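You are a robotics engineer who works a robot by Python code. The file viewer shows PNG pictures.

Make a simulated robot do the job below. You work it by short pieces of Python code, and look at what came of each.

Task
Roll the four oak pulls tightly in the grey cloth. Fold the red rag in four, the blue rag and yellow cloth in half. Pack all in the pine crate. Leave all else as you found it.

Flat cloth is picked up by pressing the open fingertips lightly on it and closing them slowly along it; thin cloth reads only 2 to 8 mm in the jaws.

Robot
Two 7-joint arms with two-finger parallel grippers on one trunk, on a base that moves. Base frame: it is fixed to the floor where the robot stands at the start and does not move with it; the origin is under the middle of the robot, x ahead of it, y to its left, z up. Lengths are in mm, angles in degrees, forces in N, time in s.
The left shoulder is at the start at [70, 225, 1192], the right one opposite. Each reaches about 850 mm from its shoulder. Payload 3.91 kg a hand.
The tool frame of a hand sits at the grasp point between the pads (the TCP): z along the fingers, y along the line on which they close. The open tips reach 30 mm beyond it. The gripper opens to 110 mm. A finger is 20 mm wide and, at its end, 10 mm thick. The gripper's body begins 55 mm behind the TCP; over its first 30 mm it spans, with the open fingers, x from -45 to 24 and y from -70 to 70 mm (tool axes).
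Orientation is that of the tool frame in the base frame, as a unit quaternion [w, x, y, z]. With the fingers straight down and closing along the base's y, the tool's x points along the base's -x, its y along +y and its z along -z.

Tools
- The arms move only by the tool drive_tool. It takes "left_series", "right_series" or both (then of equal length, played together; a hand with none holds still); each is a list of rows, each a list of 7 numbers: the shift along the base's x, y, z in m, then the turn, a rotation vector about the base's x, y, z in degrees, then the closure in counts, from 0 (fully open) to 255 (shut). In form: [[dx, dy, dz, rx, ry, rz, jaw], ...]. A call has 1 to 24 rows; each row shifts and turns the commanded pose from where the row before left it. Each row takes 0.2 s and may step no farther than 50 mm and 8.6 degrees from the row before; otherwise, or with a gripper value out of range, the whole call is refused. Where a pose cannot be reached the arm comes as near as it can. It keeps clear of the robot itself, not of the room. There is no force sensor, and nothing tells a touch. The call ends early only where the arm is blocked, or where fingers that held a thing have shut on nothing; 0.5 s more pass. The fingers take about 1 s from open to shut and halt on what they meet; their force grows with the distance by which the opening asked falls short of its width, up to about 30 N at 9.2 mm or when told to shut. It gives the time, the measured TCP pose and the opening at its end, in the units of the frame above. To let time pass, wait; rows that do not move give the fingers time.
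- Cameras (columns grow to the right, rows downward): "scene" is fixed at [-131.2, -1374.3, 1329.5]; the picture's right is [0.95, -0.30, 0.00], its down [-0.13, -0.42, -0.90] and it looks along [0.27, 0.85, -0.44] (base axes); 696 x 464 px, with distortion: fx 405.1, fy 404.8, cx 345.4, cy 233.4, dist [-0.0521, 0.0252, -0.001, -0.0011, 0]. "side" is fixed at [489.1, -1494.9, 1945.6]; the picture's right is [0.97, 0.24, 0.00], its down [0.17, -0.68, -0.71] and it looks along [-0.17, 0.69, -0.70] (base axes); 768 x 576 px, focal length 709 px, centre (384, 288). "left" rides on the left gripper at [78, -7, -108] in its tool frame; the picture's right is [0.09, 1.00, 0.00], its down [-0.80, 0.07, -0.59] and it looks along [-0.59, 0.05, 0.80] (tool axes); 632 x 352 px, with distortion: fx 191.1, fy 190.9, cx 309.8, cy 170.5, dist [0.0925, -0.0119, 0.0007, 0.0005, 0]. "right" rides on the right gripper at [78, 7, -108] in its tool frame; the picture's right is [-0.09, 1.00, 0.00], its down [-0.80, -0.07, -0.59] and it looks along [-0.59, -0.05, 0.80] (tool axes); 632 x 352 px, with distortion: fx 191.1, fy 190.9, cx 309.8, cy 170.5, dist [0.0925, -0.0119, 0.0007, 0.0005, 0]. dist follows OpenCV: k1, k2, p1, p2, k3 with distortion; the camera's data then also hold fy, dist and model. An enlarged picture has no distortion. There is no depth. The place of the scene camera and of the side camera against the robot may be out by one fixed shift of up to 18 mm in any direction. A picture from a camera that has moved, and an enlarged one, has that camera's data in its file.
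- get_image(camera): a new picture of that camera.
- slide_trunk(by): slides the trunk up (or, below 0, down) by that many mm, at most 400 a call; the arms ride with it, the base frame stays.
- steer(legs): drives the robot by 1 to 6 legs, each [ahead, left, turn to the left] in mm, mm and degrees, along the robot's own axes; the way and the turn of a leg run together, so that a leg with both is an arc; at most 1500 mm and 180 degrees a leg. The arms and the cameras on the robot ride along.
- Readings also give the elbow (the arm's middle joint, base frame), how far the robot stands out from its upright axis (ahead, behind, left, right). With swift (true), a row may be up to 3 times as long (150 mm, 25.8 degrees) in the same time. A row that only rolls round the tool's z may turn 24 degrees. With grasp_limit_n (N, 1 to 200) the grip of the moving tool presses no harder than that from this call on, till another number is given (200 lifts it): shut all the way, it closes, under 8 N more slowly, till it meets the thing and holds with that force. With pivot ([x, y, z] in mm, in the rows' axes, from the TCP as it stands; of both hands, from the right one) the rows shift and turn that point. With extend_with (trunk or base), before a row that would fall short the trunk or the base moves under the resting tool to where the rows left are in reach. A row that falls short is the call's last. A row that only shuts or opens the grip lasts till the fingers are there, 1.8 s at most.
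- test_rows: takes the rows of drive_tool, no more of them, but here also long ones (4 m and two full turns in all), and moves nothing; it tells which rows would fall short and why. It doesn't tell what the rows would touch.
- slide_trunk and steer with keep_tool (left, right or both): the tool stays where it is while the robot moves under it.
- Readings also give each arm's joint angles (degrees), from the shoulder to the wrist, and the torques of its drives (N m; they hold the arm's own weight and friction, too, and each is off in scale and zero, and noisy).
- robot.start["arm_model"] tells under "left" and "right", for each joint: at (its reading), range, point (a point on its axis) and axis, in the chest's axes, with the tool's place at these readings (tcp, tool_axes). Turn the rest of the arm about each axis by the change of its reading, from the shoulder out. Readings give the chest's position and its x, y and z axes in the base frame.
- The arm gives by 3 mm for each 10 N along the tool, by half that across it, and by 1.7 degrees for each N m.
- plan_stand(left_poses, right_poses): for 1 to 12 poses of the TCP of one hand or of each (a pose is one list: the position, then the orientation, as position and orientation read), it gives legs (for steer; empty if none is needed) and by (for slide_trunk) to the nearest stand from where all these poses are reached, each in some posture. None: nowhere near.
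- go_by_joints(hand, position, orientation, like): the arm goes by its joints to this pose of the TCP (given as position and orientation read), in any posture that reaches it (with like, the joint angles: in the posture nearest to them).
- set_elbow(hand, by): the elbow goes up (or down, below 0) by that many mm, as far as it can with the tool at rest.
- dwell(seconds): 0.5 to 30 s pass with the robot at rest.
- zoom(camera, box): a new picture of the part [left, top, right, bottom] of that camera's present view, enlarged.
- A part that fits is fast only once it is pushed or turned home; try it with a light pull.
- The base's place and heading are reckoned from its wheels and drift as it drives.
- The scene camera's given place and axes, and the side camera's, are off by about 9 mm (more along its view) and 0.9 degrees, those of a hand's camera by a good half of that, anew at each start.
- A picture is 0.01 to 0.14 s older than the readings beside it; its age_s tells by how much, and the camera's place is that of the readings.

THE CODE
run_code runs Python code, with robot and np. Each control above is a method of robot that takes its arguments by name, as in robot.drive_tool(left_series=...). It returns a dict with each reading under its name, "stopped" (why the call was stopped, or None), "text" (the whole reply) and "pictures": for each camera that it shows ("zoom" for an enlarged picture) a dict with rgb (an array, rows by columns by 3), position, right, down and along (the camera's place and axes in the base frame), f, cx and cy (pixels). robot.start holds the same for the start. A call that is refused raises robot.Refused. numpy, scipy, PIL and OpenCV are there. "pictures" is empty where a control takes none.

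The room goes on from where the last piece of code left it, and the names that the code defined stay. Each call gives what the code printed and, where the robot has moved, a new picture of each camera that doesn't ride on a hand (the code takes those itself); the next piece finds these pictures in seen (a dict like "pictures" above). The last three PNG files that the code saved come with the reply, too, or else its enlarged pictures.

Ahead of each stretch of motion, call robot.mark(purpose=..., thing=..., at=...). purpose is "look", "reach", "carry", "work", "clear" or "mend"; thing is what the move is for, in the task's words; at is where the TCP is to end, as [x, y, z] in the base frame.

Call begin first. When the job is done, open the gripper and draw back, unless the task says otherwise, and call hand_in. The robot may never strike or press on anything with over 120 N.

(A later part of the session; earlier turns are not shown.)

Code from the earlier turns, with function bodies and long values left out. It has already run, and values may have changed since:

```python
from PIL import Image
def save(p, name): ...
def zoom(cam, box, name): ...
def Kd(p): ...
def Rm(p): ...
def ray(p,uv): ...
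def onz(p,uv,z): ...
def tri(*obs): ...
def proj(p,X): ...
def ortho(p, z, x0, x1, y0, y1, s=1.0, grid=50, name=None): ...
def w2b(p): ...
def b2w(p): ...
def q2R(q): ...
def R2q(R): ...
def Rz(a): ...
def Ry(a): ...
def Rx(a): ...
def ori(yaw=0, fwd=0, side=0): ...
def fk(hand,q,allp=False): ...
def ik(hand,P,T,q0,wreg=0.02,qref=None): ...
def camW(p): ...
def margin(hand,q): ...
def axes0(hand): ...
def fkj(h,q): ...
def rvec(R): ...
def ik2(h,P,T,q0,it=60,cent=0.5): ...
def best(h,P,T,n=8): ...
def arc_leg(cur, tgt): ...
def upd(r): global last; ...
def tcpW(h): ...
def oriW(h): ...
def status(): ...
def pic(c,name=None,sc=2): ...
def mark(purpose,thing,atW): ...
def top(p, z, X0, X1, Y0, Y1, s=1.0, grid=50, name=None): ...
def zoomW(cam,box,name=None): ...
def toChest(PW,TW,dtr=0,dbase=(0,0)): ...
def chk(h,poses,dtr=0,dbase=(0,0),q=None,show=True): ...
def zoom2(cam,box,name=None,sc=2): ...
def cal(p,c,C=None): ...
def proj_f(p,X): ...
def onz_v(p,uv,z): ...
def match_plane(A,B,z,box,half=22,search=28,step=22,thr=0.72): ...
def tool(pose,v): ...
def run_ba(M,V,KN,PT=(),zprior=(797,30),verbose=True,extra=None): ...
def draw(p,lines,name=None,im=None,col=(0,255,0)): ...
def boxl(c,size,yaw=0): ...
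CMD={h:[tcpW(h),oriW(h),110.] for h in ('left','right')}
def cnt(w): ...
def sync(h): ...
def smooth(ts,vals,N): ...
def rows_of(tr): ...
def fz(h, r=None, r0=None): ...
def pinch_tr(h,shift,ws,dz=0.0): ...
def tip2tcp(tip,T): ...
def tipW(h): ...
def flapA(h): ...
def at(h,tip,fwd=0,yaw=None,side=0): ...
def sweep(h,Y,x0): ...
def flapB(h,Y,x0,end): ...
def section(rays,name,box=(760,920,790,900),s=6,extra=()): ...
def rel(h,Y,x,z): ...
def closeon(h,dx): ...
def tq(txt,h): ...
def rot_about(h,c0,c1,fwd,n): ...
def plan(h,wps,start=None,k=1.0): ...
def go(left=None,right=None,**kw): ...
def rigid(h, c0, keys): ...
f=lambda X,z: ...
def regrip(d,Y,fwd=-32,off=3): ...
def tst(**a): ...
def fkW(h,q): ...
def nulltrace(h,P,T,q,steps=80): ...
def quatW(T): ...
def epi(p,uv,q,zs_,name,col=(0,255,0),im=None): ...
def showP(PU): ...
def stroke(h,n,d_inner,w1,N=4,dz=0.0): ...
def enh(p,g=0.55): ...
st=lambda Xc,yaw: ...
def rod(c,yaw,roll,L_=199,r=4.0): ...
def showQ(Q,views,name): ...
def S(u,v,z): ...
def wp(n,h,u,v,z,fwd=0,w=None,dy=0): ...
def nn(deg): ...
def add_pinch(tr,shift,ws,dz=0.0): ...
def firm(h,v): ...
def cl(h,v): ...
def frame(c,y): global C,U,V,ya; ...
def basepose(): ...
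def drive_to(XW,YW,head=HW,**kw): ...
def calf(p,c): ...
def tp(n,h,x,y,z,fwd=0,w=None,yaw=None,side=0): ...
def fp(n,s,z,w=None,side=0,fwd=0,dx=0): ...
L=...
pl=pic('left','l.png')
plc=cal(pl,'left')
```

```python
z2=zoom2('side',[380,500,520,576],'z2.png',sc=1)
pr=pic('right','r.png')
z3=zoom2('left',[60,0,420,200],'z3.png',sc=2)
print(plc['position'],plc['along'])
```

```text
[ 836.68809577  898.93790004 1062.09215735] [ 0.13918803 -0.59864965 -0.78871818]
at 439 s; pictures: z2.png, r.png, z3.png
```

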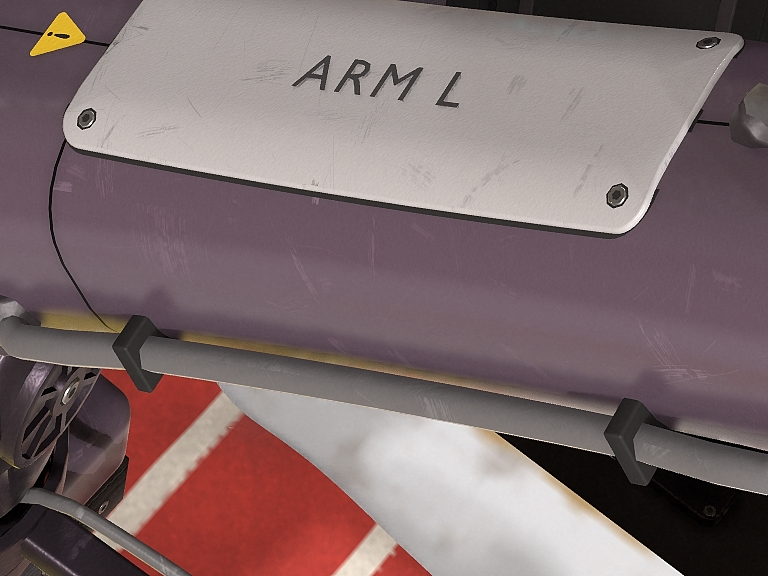

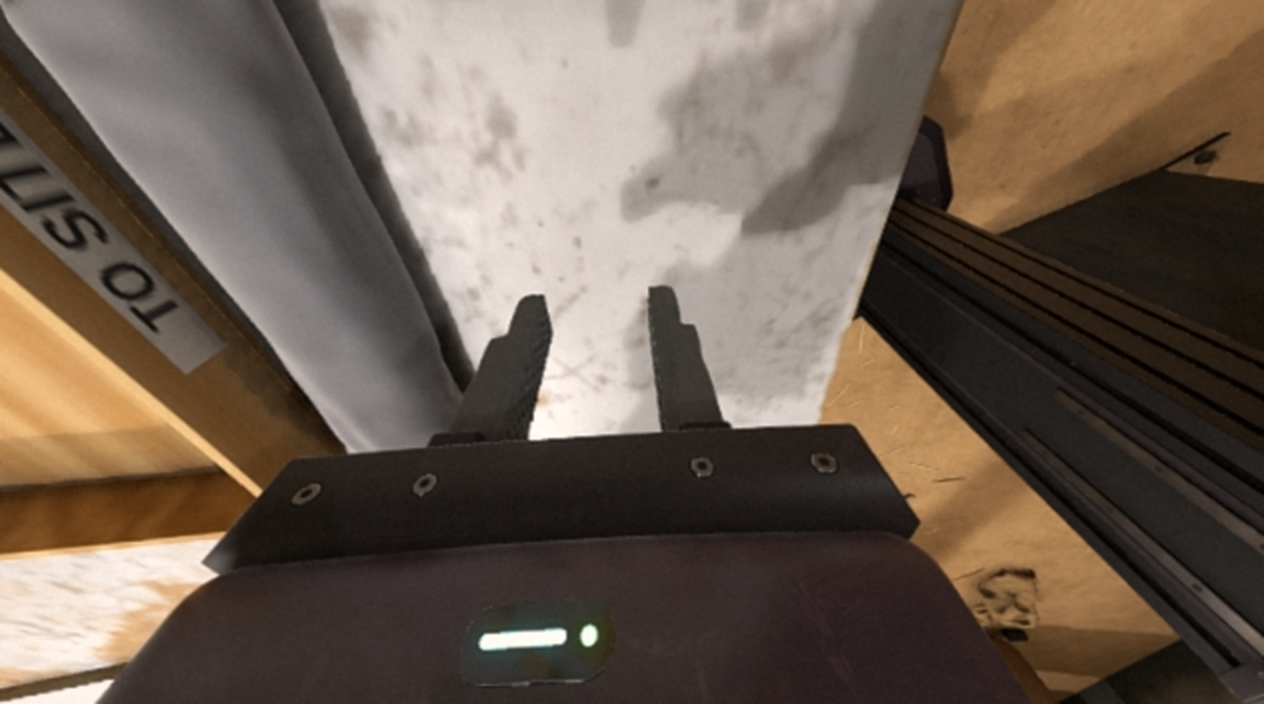

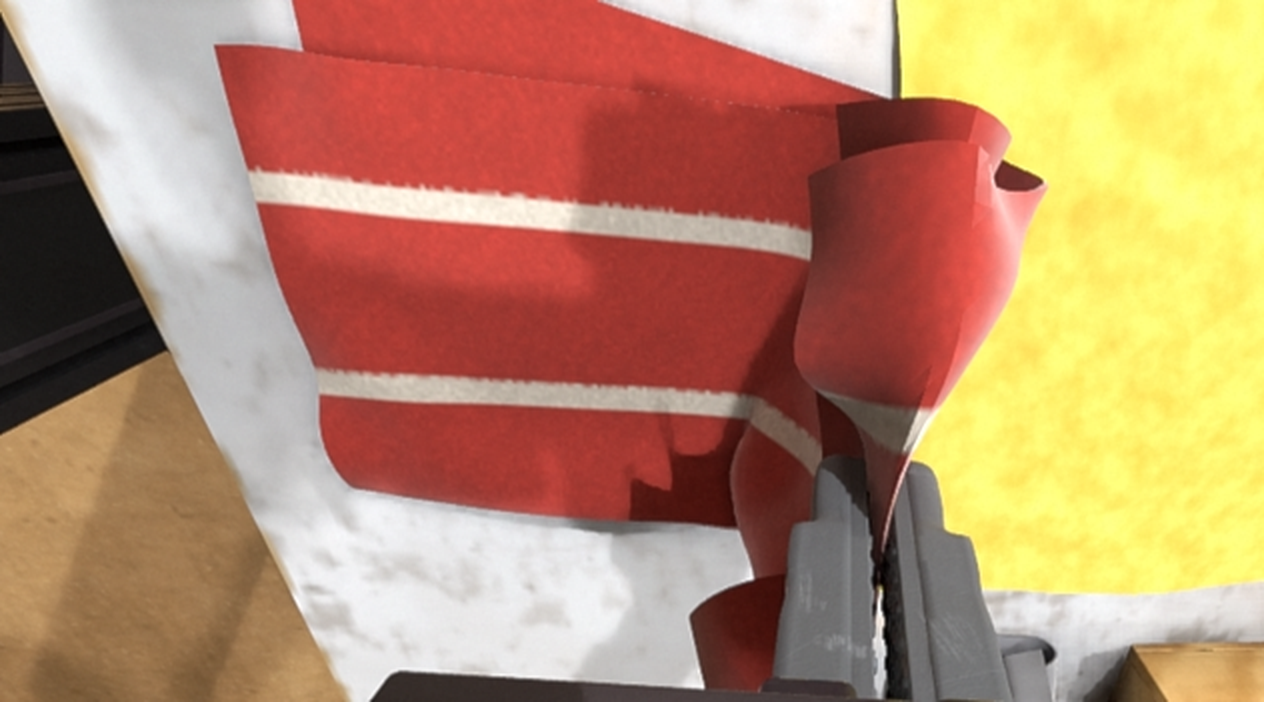

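```python
for yaw,side,fwd in ((90,30,0),(45,25,0),(0,25,0),(20,25,-5),(60,25,0)):
    R=[tp(6,'right',735,760,885,fwd,15,yaw=(90+yaw)/2,side=side*0.6),tp(5,'right',730,900,850,fwd,0.4,yaw=yaw,side=side),tp(3,'right',730,912,806,fwd,0.4,yaw=yaw,side=side)]
    L=[tp(8,'left',866,825,925,-15)]
    print(yaw,side,fwd,tst(left=L,right=R)[:400])
    chk('right',[(w[1],w[2]) for w in R])
print(CMD['left'],tipW('left'))
```

```text
90 30 0 every row is in reach
right [735. 751. 914.] err 0 worst 0 margin 24 [ 62.  33. -97. 116. -60. -27.  72.] elbow [ 297. -369. -123.]
right [730. 885. 876.] err 0 worst 0 margin 37 [ 45.  17. -89.  98. -47. -32.  55.] elbow [ 275. -292. -204.]
right [730. 897. 832.] err 0 worst 0 margin 37 [ 35.  14. -83.  89. -43. -34.  41.] elbow [ 237. -276. -240.]
45 25 0 every row is in reach
right [735. 752. 914.] err 0 worst 0 margin 21 [ 64.  30. -98. 115. -63. -27.  99.] elbow [ 309. -354. -118.]
right [730. 887. 877.] err 0 worst 0 margin 29 [ 45.  13. -87.  96. -55. -35. 105.] elbow [ 278. -270. -207.]
right [730. 899. 833.] err 0 worst 0 margin 33 [ 33.  10. -79.  87. -50. -40.  88.] elbow [ 234. -257. -246.]
0 25 0 every row is in reach
right [735. 752. 914.] err 0 worst 0 margin 20 [ 63.  30. -97. 115. -64. -27. 121.] elbow [ 306. -355. -124.]
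right [730. 887. 877.] err 0 worst 0 margin 22 [ 30.  12. -71.  94. -62. -45. 138.] elbow [ 223. -264. -252.]
right [730. 899. 833.] err 0 worst 0 margin 28 [ 12.   5. -55.  87. -51. -56. 108.] elbow [ 141. -233. -290.]
20 25 -5 every row is in reach
right [738. 752. 914.] err 0 worst 0 margin 20 [ 66.  29. -99. 112. -64. -19. 111.] elbow [ 314. -350. -111.]
right [733. 887. 877.] err 0 worst 0 margin 24 [ 44.  12. -83.  92. -60. -30. 128.] elbow [ 275. -264. -211.]
right [733. 899. 833.] err 0 worst 0 margin 26 [ 31.   8. -73.  82. -58. -38. 111.] elbow [ 227. -245. -252.]
60 25 0 every row is in reach
right [735. 752. 914.] err 0 worst 0 margin 21 [ 65.  30. -99. 115. -63. -27.  92.] elbow [ 310. -353. -116.]
right [730. 887. 877.] err 0 worst 0 margin 30 [ 47.  13. -89.  96. -54. -34.  92.] elbow [ 286. -270. -199.]
right [730. 899. 833.] err 0 worst 0 margin 33 [ 36.  10. -83.  87. -50. -38.  76.] elbow [ 246. -257. -238.]
[array([858.8641461 , 825.        , 954.83565686]), array([[-2.02915491e-16,  9.94521895e-01,  1.04528463e-01],
       [ 1.00000000e+00,  2.37571599e-16,  5.42928649e-18],
       [-1.85382921e-17,  1.04528463e-01, -9.94521895e-01]]), np.float64(0.4)] [861.38931956 823.04039565 924.76818601]
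at 439 s; pictures: scene, side
```

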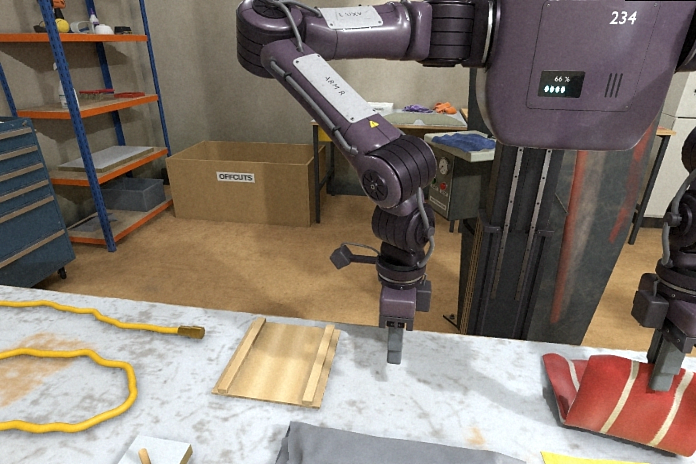

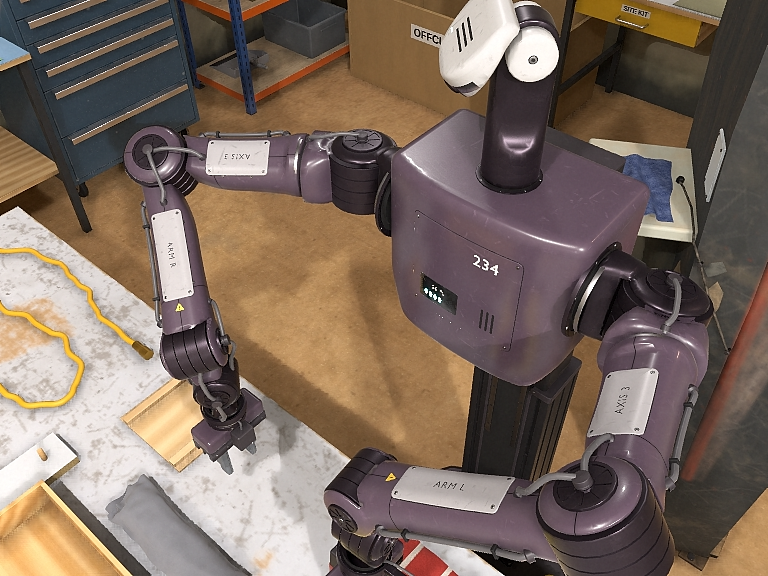

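```python
mark('mend','red rag',[730,903,830])
go(left=[tp(9,'left',866,825,928,-14)],right=[tp(6,'right',738,740,885,0,15,side=10),tp(6,'right',730,905,832,0,0.4,side=20)])
pr=cal(pic('right','r.png'),'right');plc=cal(pic('left','l.png'),'left')
a=top(pr,802,640,900,740,1000,s=3,grid=25);b=top(plc,802,640,900,740,1000,s=3,grid=25)
Image.fromarray(np.hstack([a,b])).save('t.png');print(tipW('right'),tipW('left'))
```

```text
left t 442.8 [873.3 823.5 957.3] off [ 0.1 -1.5  0.2] rot [0. 0. 0.] w 3.2 q [99, 13, -126, 88, -60, 23, 74] tq [17.97, 0.32, 7.81, -1.63, -0.17, 0.19, 0.05]
right t 442.8 [730.2 894.2 860.2] off [ 0.2 -0.6  0. ] rot [-0.   0.  -0.1] w 0.0 q [68, 2, -113, 92, -46, -22, 82] tq [17.05, -1.71, 7.29, 4.8, 0.88, 0.06, -0.02]
[730.18018972 904.39773532 832.00186943] [866.0805284  823.51164219 928.19351169]
at 443 s; pictures: scene, side, r.png, l.png, t.png
```

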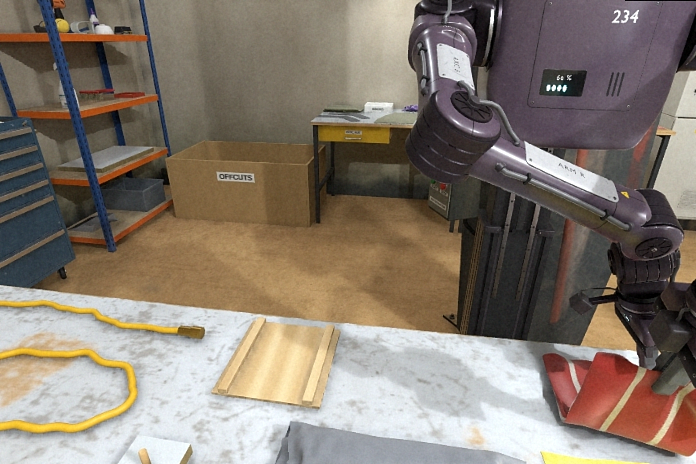

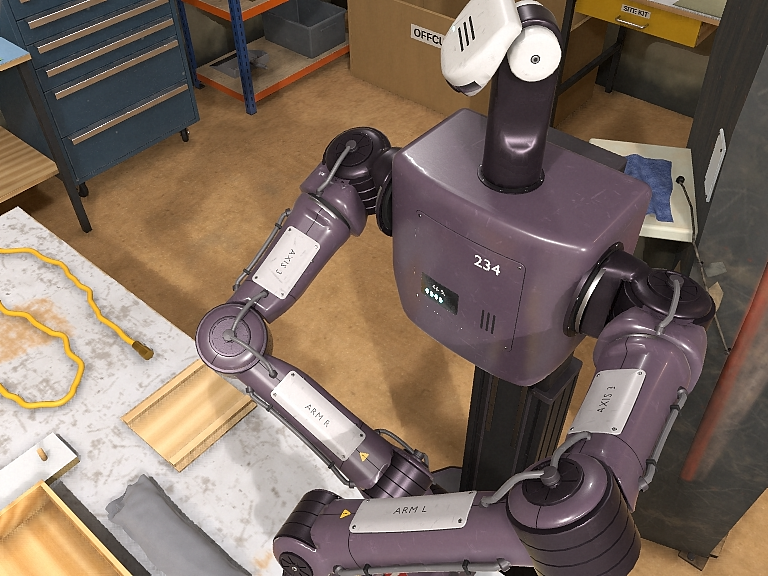

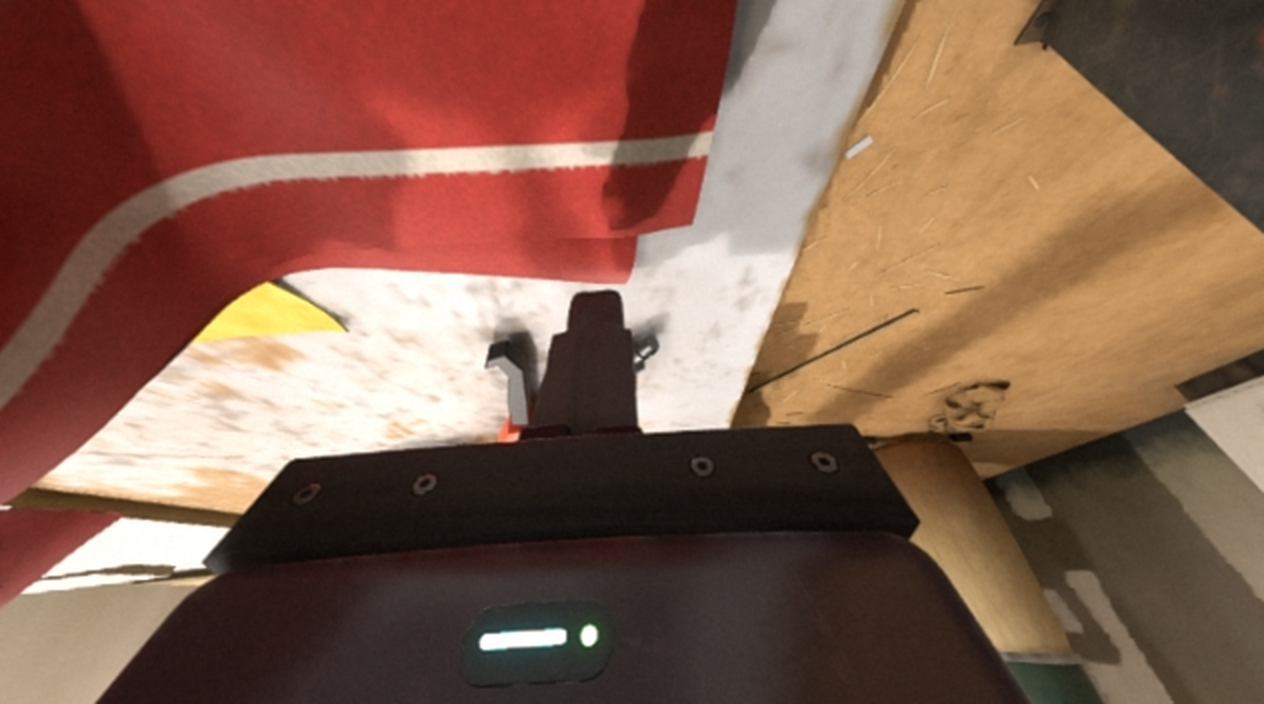

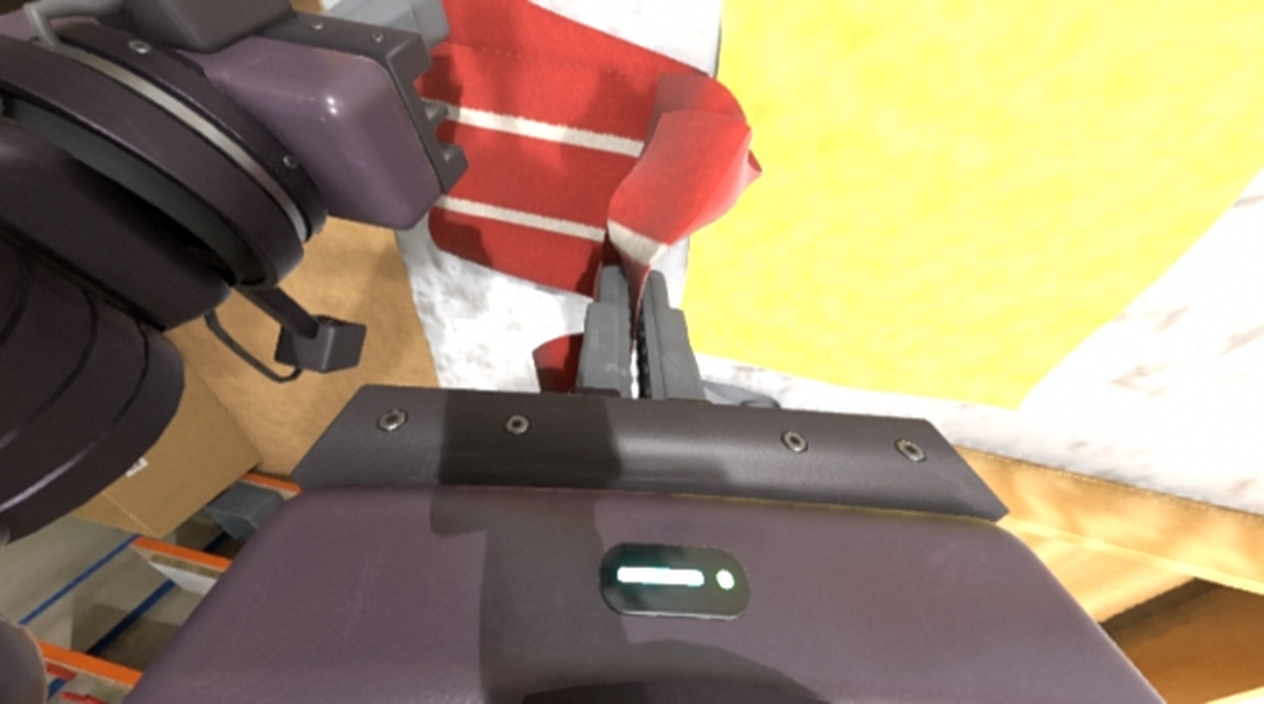

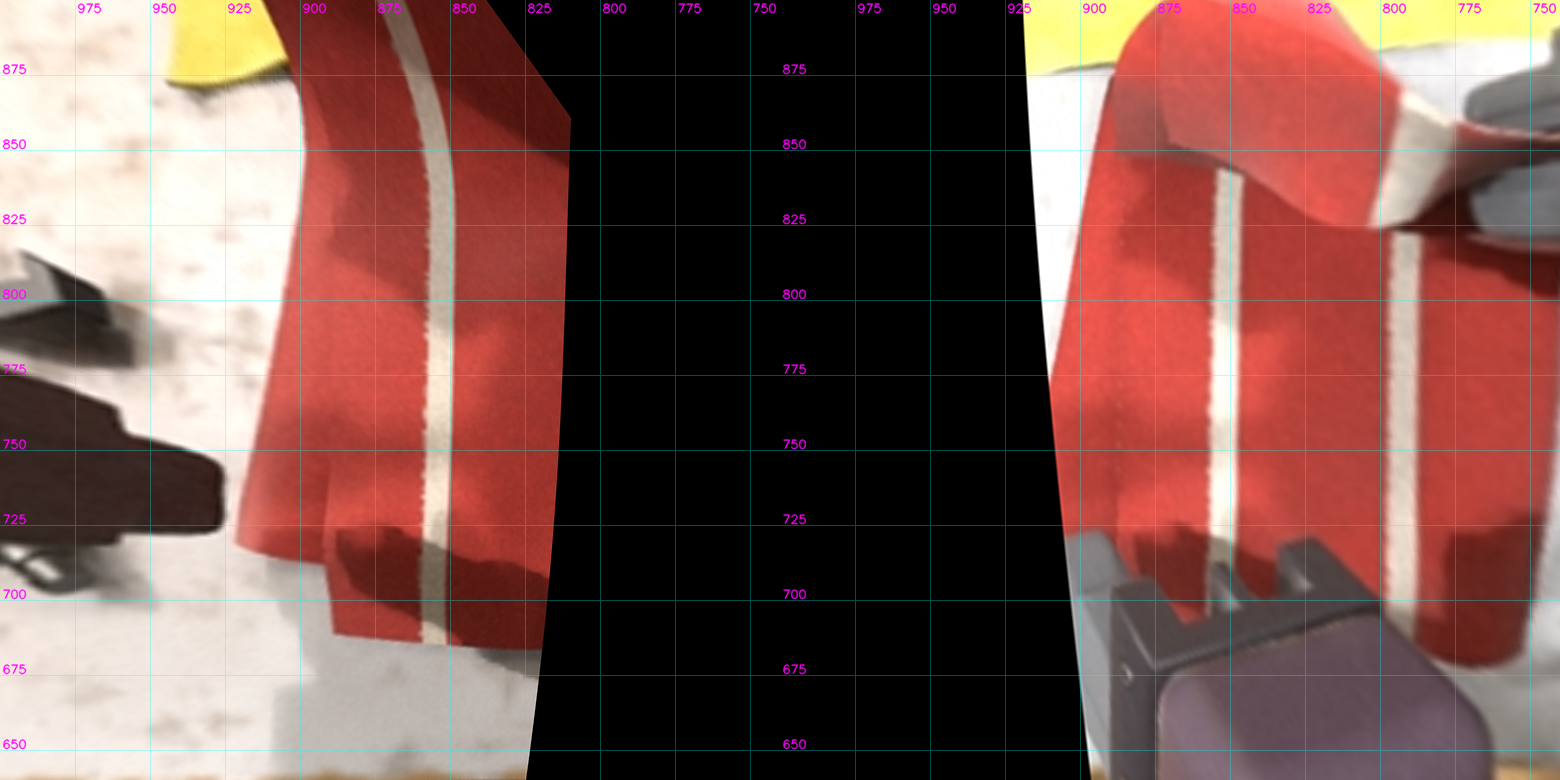

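```python
mark('mend','red rag',[708,895,830])
go(left=[tp(4,'left',866,825,928,-14),tp(6,'left',892,825,936,-16)],
   right=[tp(3,'right',730,919.5,806,0,0.4,side=20),tp(1,'right',730,919.5,801.8,0,0.4,side=20),tp(1,'right',730,919.5,801.8,0,0.4,side=20),tp(5,'right',712,906,801.8,0,0.4,side=20)])
pr=cal(pic('right','r.png'),'right');plc=cal(pic('left','l.png'),'left')
a=top(pr,802,640,900,740,1000,s=3,grid=25);b=top(plc,802,640,900,740,1000,s=3,grid=25)
Image.fromarray(np.hstack([a,b])).save('t.png');print(tipW('right'),tipW('left'))
```

```text
left t 445.3 [899.5 823.5 964.6] off [-0.8 -1.5 -0.2] rot [0.  0.1 0.1] w 3.2 q [99, 10, -127, 80, -62, 30, 69] tq [18.49, 1.12, 8.07, -2.42, -0.21, 0.24, -0.01]
right t 445.3 [712.  895.6 833.2] off [ 0.  -0.2  3.2] rot [ 0.2 -0.1 -0.1] w 0.0 q [64, 0, -116, 90, -42, -24, 80] tq [14.38, -1.53, 4.81, 4.36, -0.21, 0.33, 0.0]
[712.09095616 905.941853   805.05052477] [891.17094566 823.46371404 935.78331484]
at 446 s; pictures: scene, side, r.png, l.png, t.png
```

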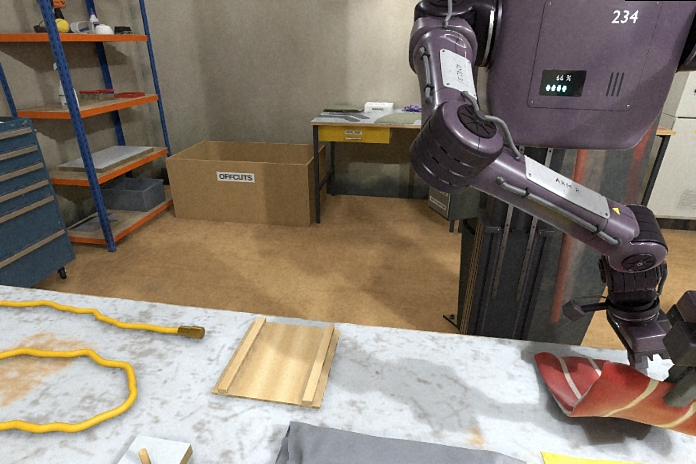

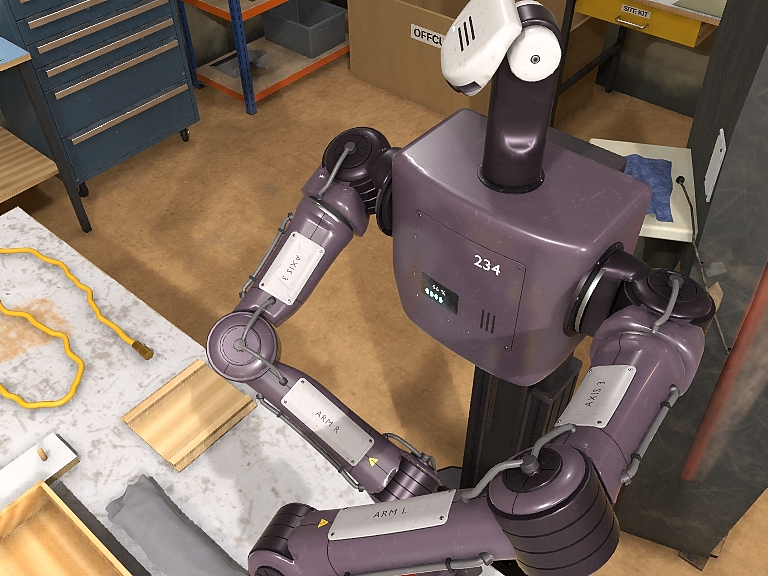

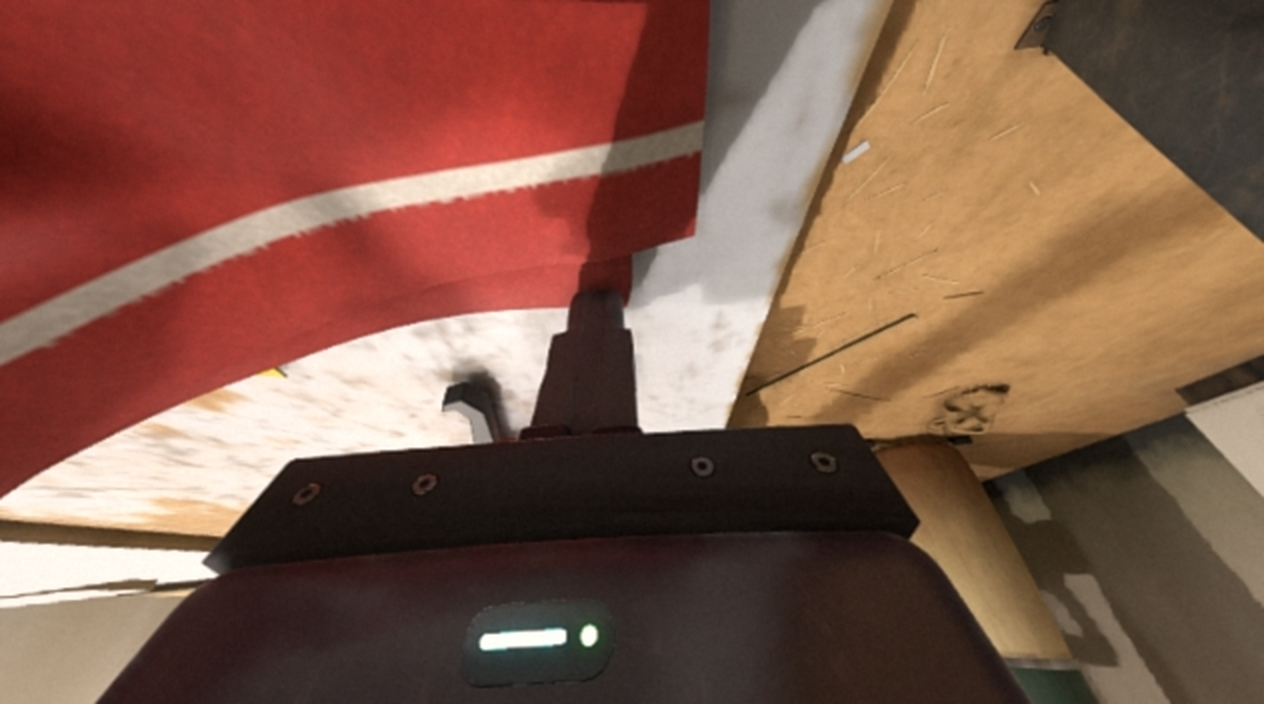

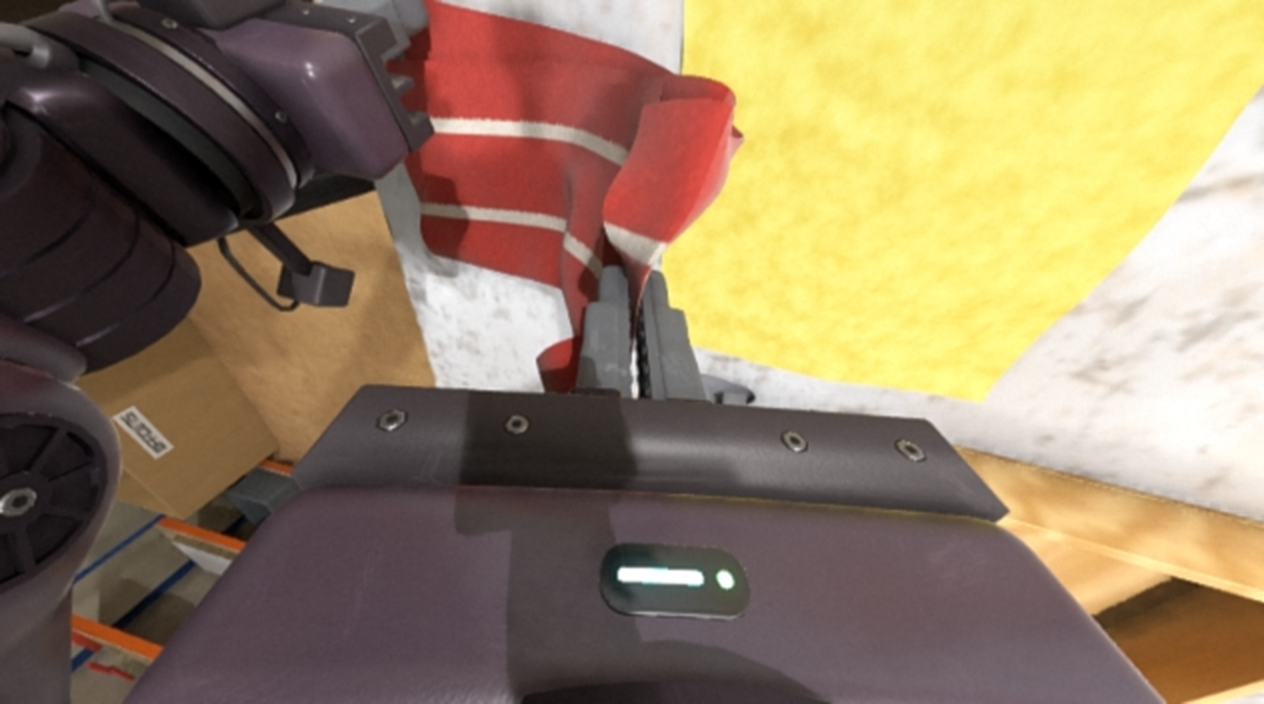

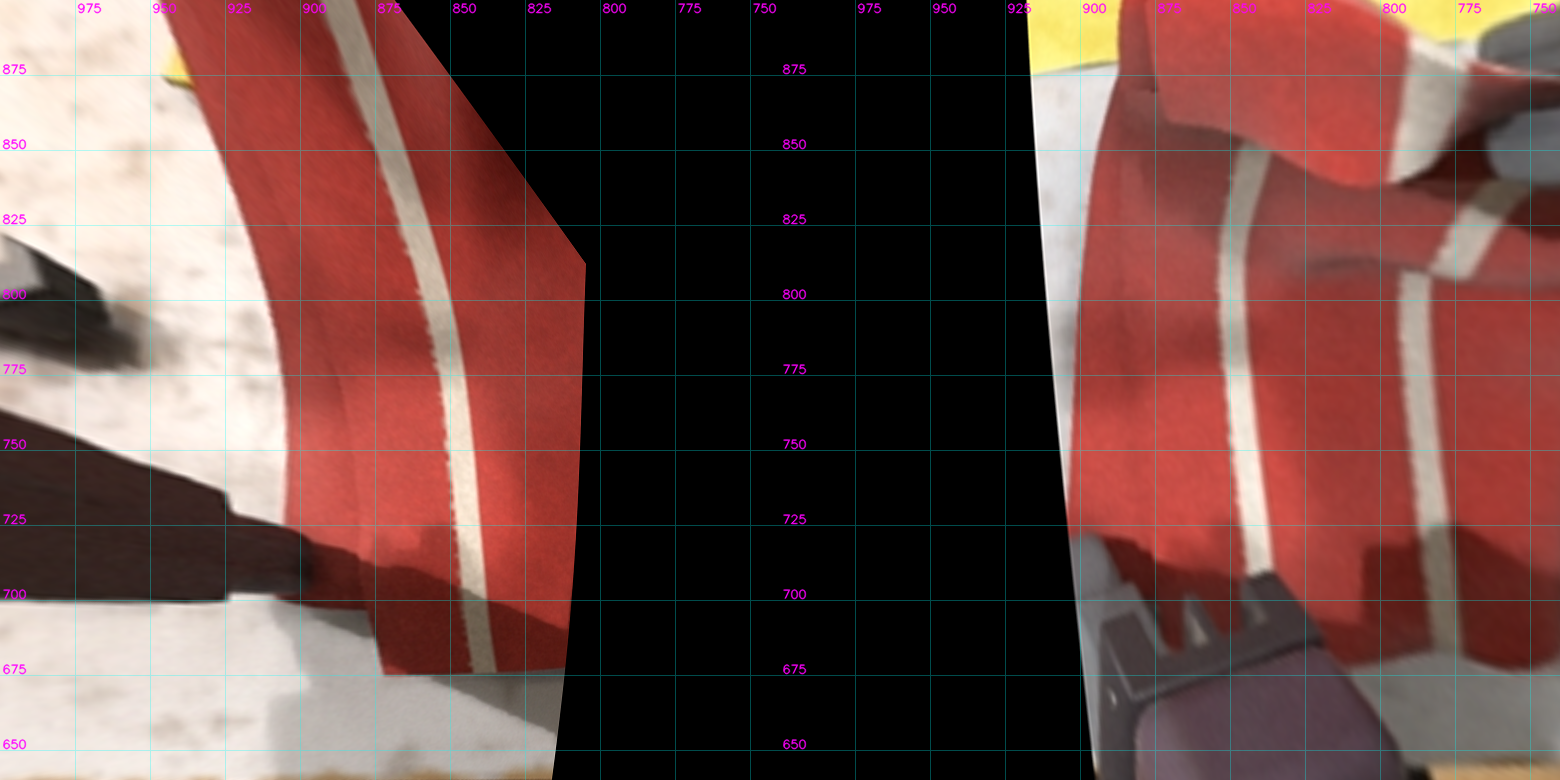

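```python
mark('mend','red rag',[930,835,955])
go(left=[tp(5,'left',924,838,926,-20)])
pr=cal(pic('right','r.png'),'right');plc=cal(pic('left','l.png'),'left')
a=top(pr,802,640,900,740,1000,s=3,grid=25);b=top(plc,802,640,900,740,1000,s=3,grid=25)
Image.fromarray(np.hstack([a,b])).save('t.png');print(tipW('right'),tipW('left'),np.linalg.norm(tipW('left')-[712,899,801]))
z=zoom2('scene',[500,320,696,464],'z.png',sc=2)
```

```text
left t 447.0 [933.8 835.9 954.5] off [-0.5 -2.1  0.3] rot [-0.1 -0.2 -0. ] w 3.2 q [95, 5, -130, 64, -66, 38, 58] tq [20.45, 1.08, 7.07, -2.61, -0.25, 0.17, 0.08]
[711.95608392 905.83251679 805.02609087] [923.61974131 835.88405397 926.2744479 ] 253.89018266077812
at 447 s; pictures: scene, side, l.png, t.png, z.png
```

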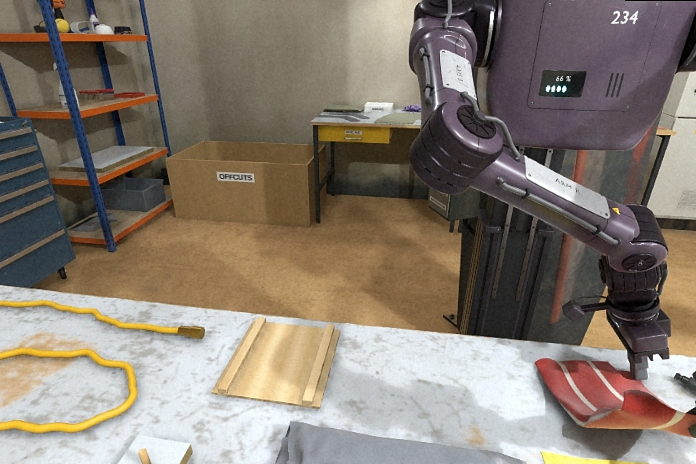

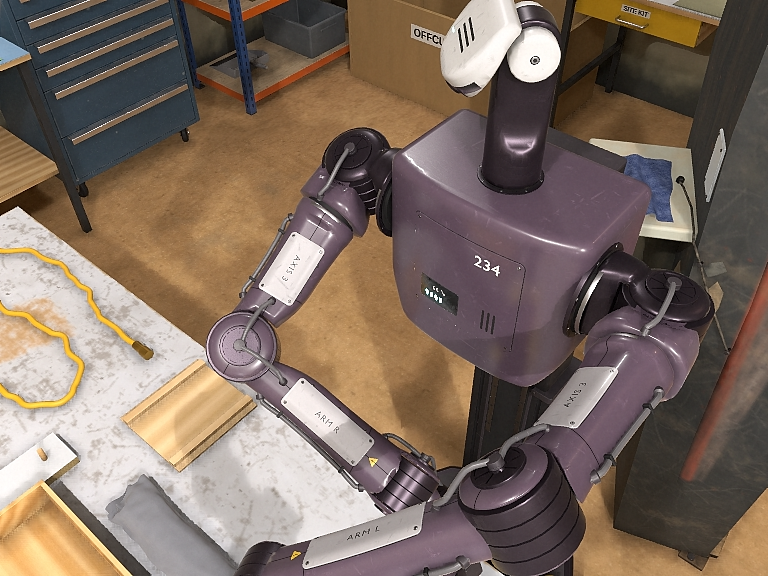

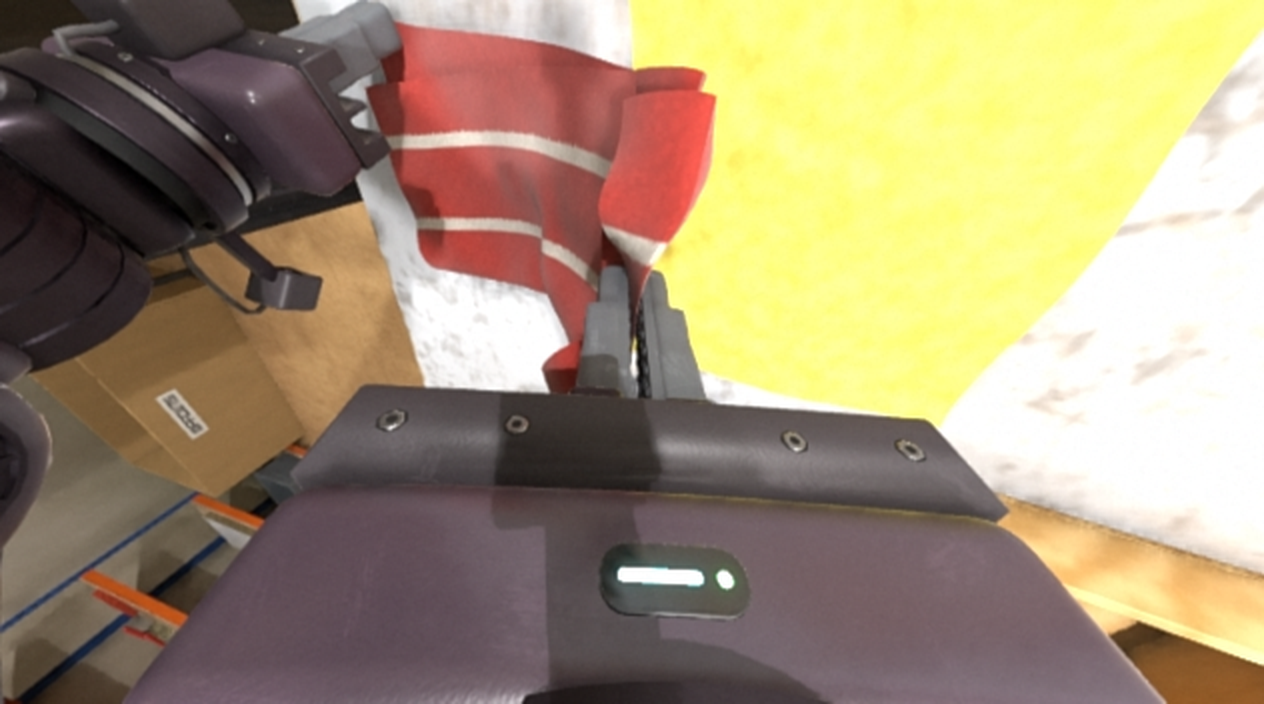

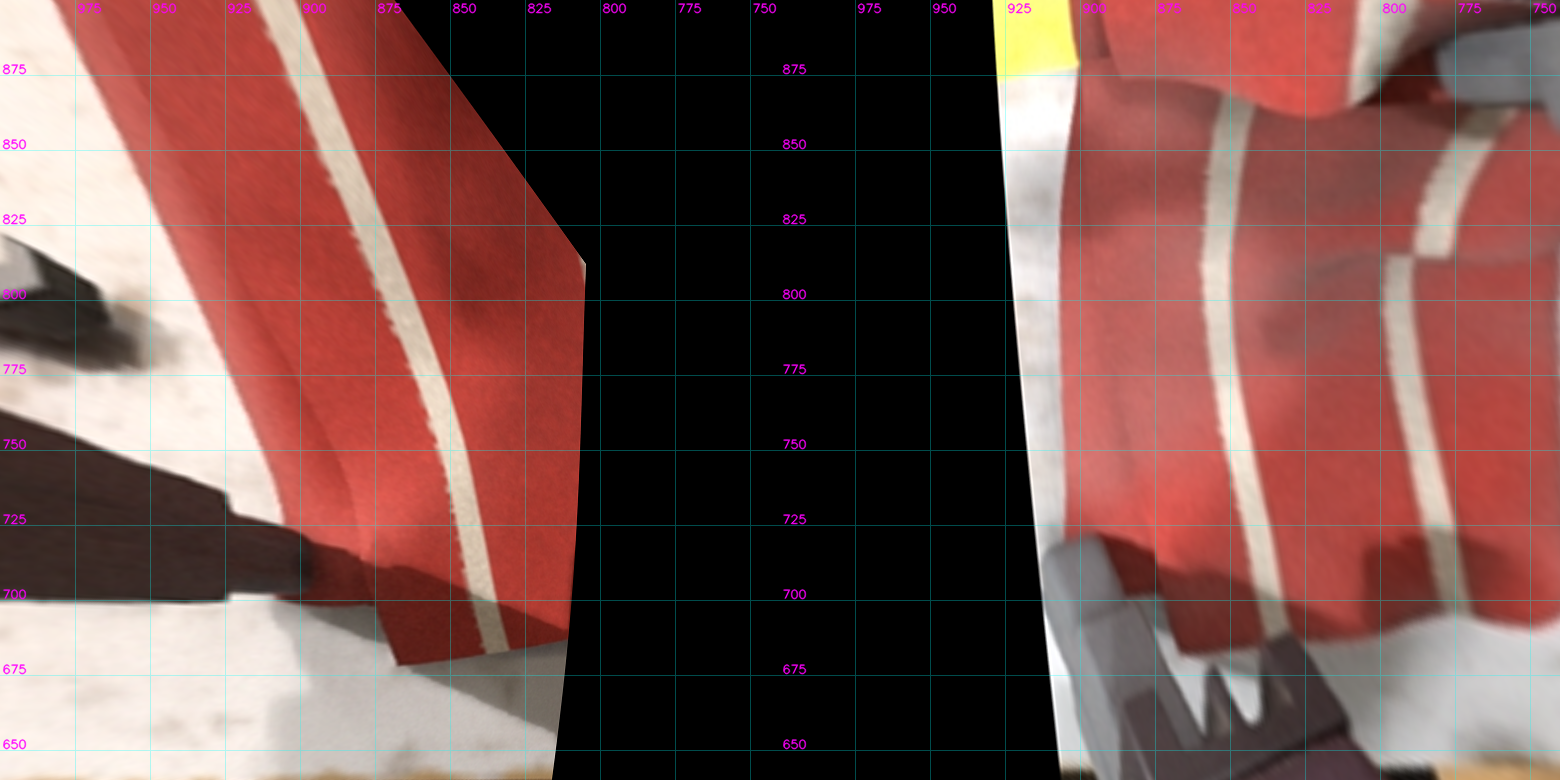

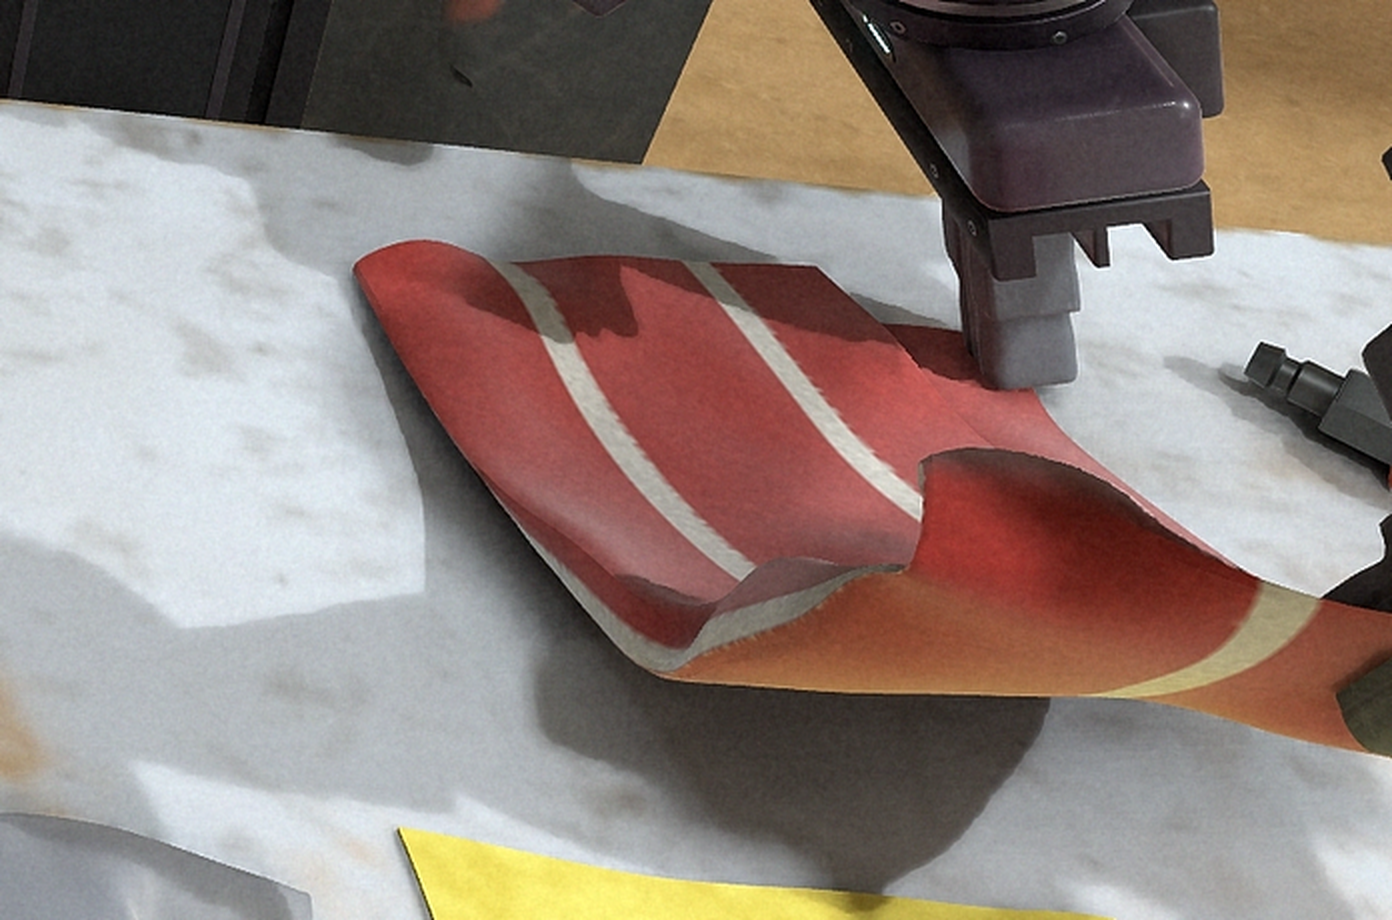

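```python
mark('clear','red rag',[760,580,930])
go(left=[tp(6,'left',868,826,926,-12),tp(4,'left',850,824,932,-8),tp(6,'left',828,822,938,0)],
   right=[tp(5,'right',712,906,801.8,0,0.4,side=20),tp(2,'right',708,903,835,0,0.4,side=20),tp(4,'right',705,770,880,0,0.4,side=12),tp(6,'right',770,570,900,0,0.4,side=0)])
plc=cal(pic('left','l.png'),'left')
b=top(plc,803,630,900,690,950,s=3.5,grid=25,name='t.png');print(tipW('right'),tipW('left'))
z=zoom2('scene',[500,320,696,464],'z.png',sc=2)
```

```text
left t 452.0 [827.  820.1 968.5] off [-1.  -1.9  0.5] rot [ 0.4  0.1 -0.2] w 3.2 q [100, 20, -121, 110, -62, 0, 86] tq [16.22, 1.04, 8.89, -0.36, 0.0, -0.05, 0.05]
right t 452.0 [770.1 568.9 930.7] off [ 0.1 -1.1  0.7] rot [-0.  -0.4 -0. ] w 0.0 q [89, 48, -120, 123, -64, -17, 71] tq [16.22, 0.04, 6.15, 2.69, -0.02, 0.09, 0.0]
[770.3090438  568.84182437 900.70060031] [826.93750295 820.35437734 938.50096007]
at 452 s; pictures: scene, side, l.png, t.png, z.png
```

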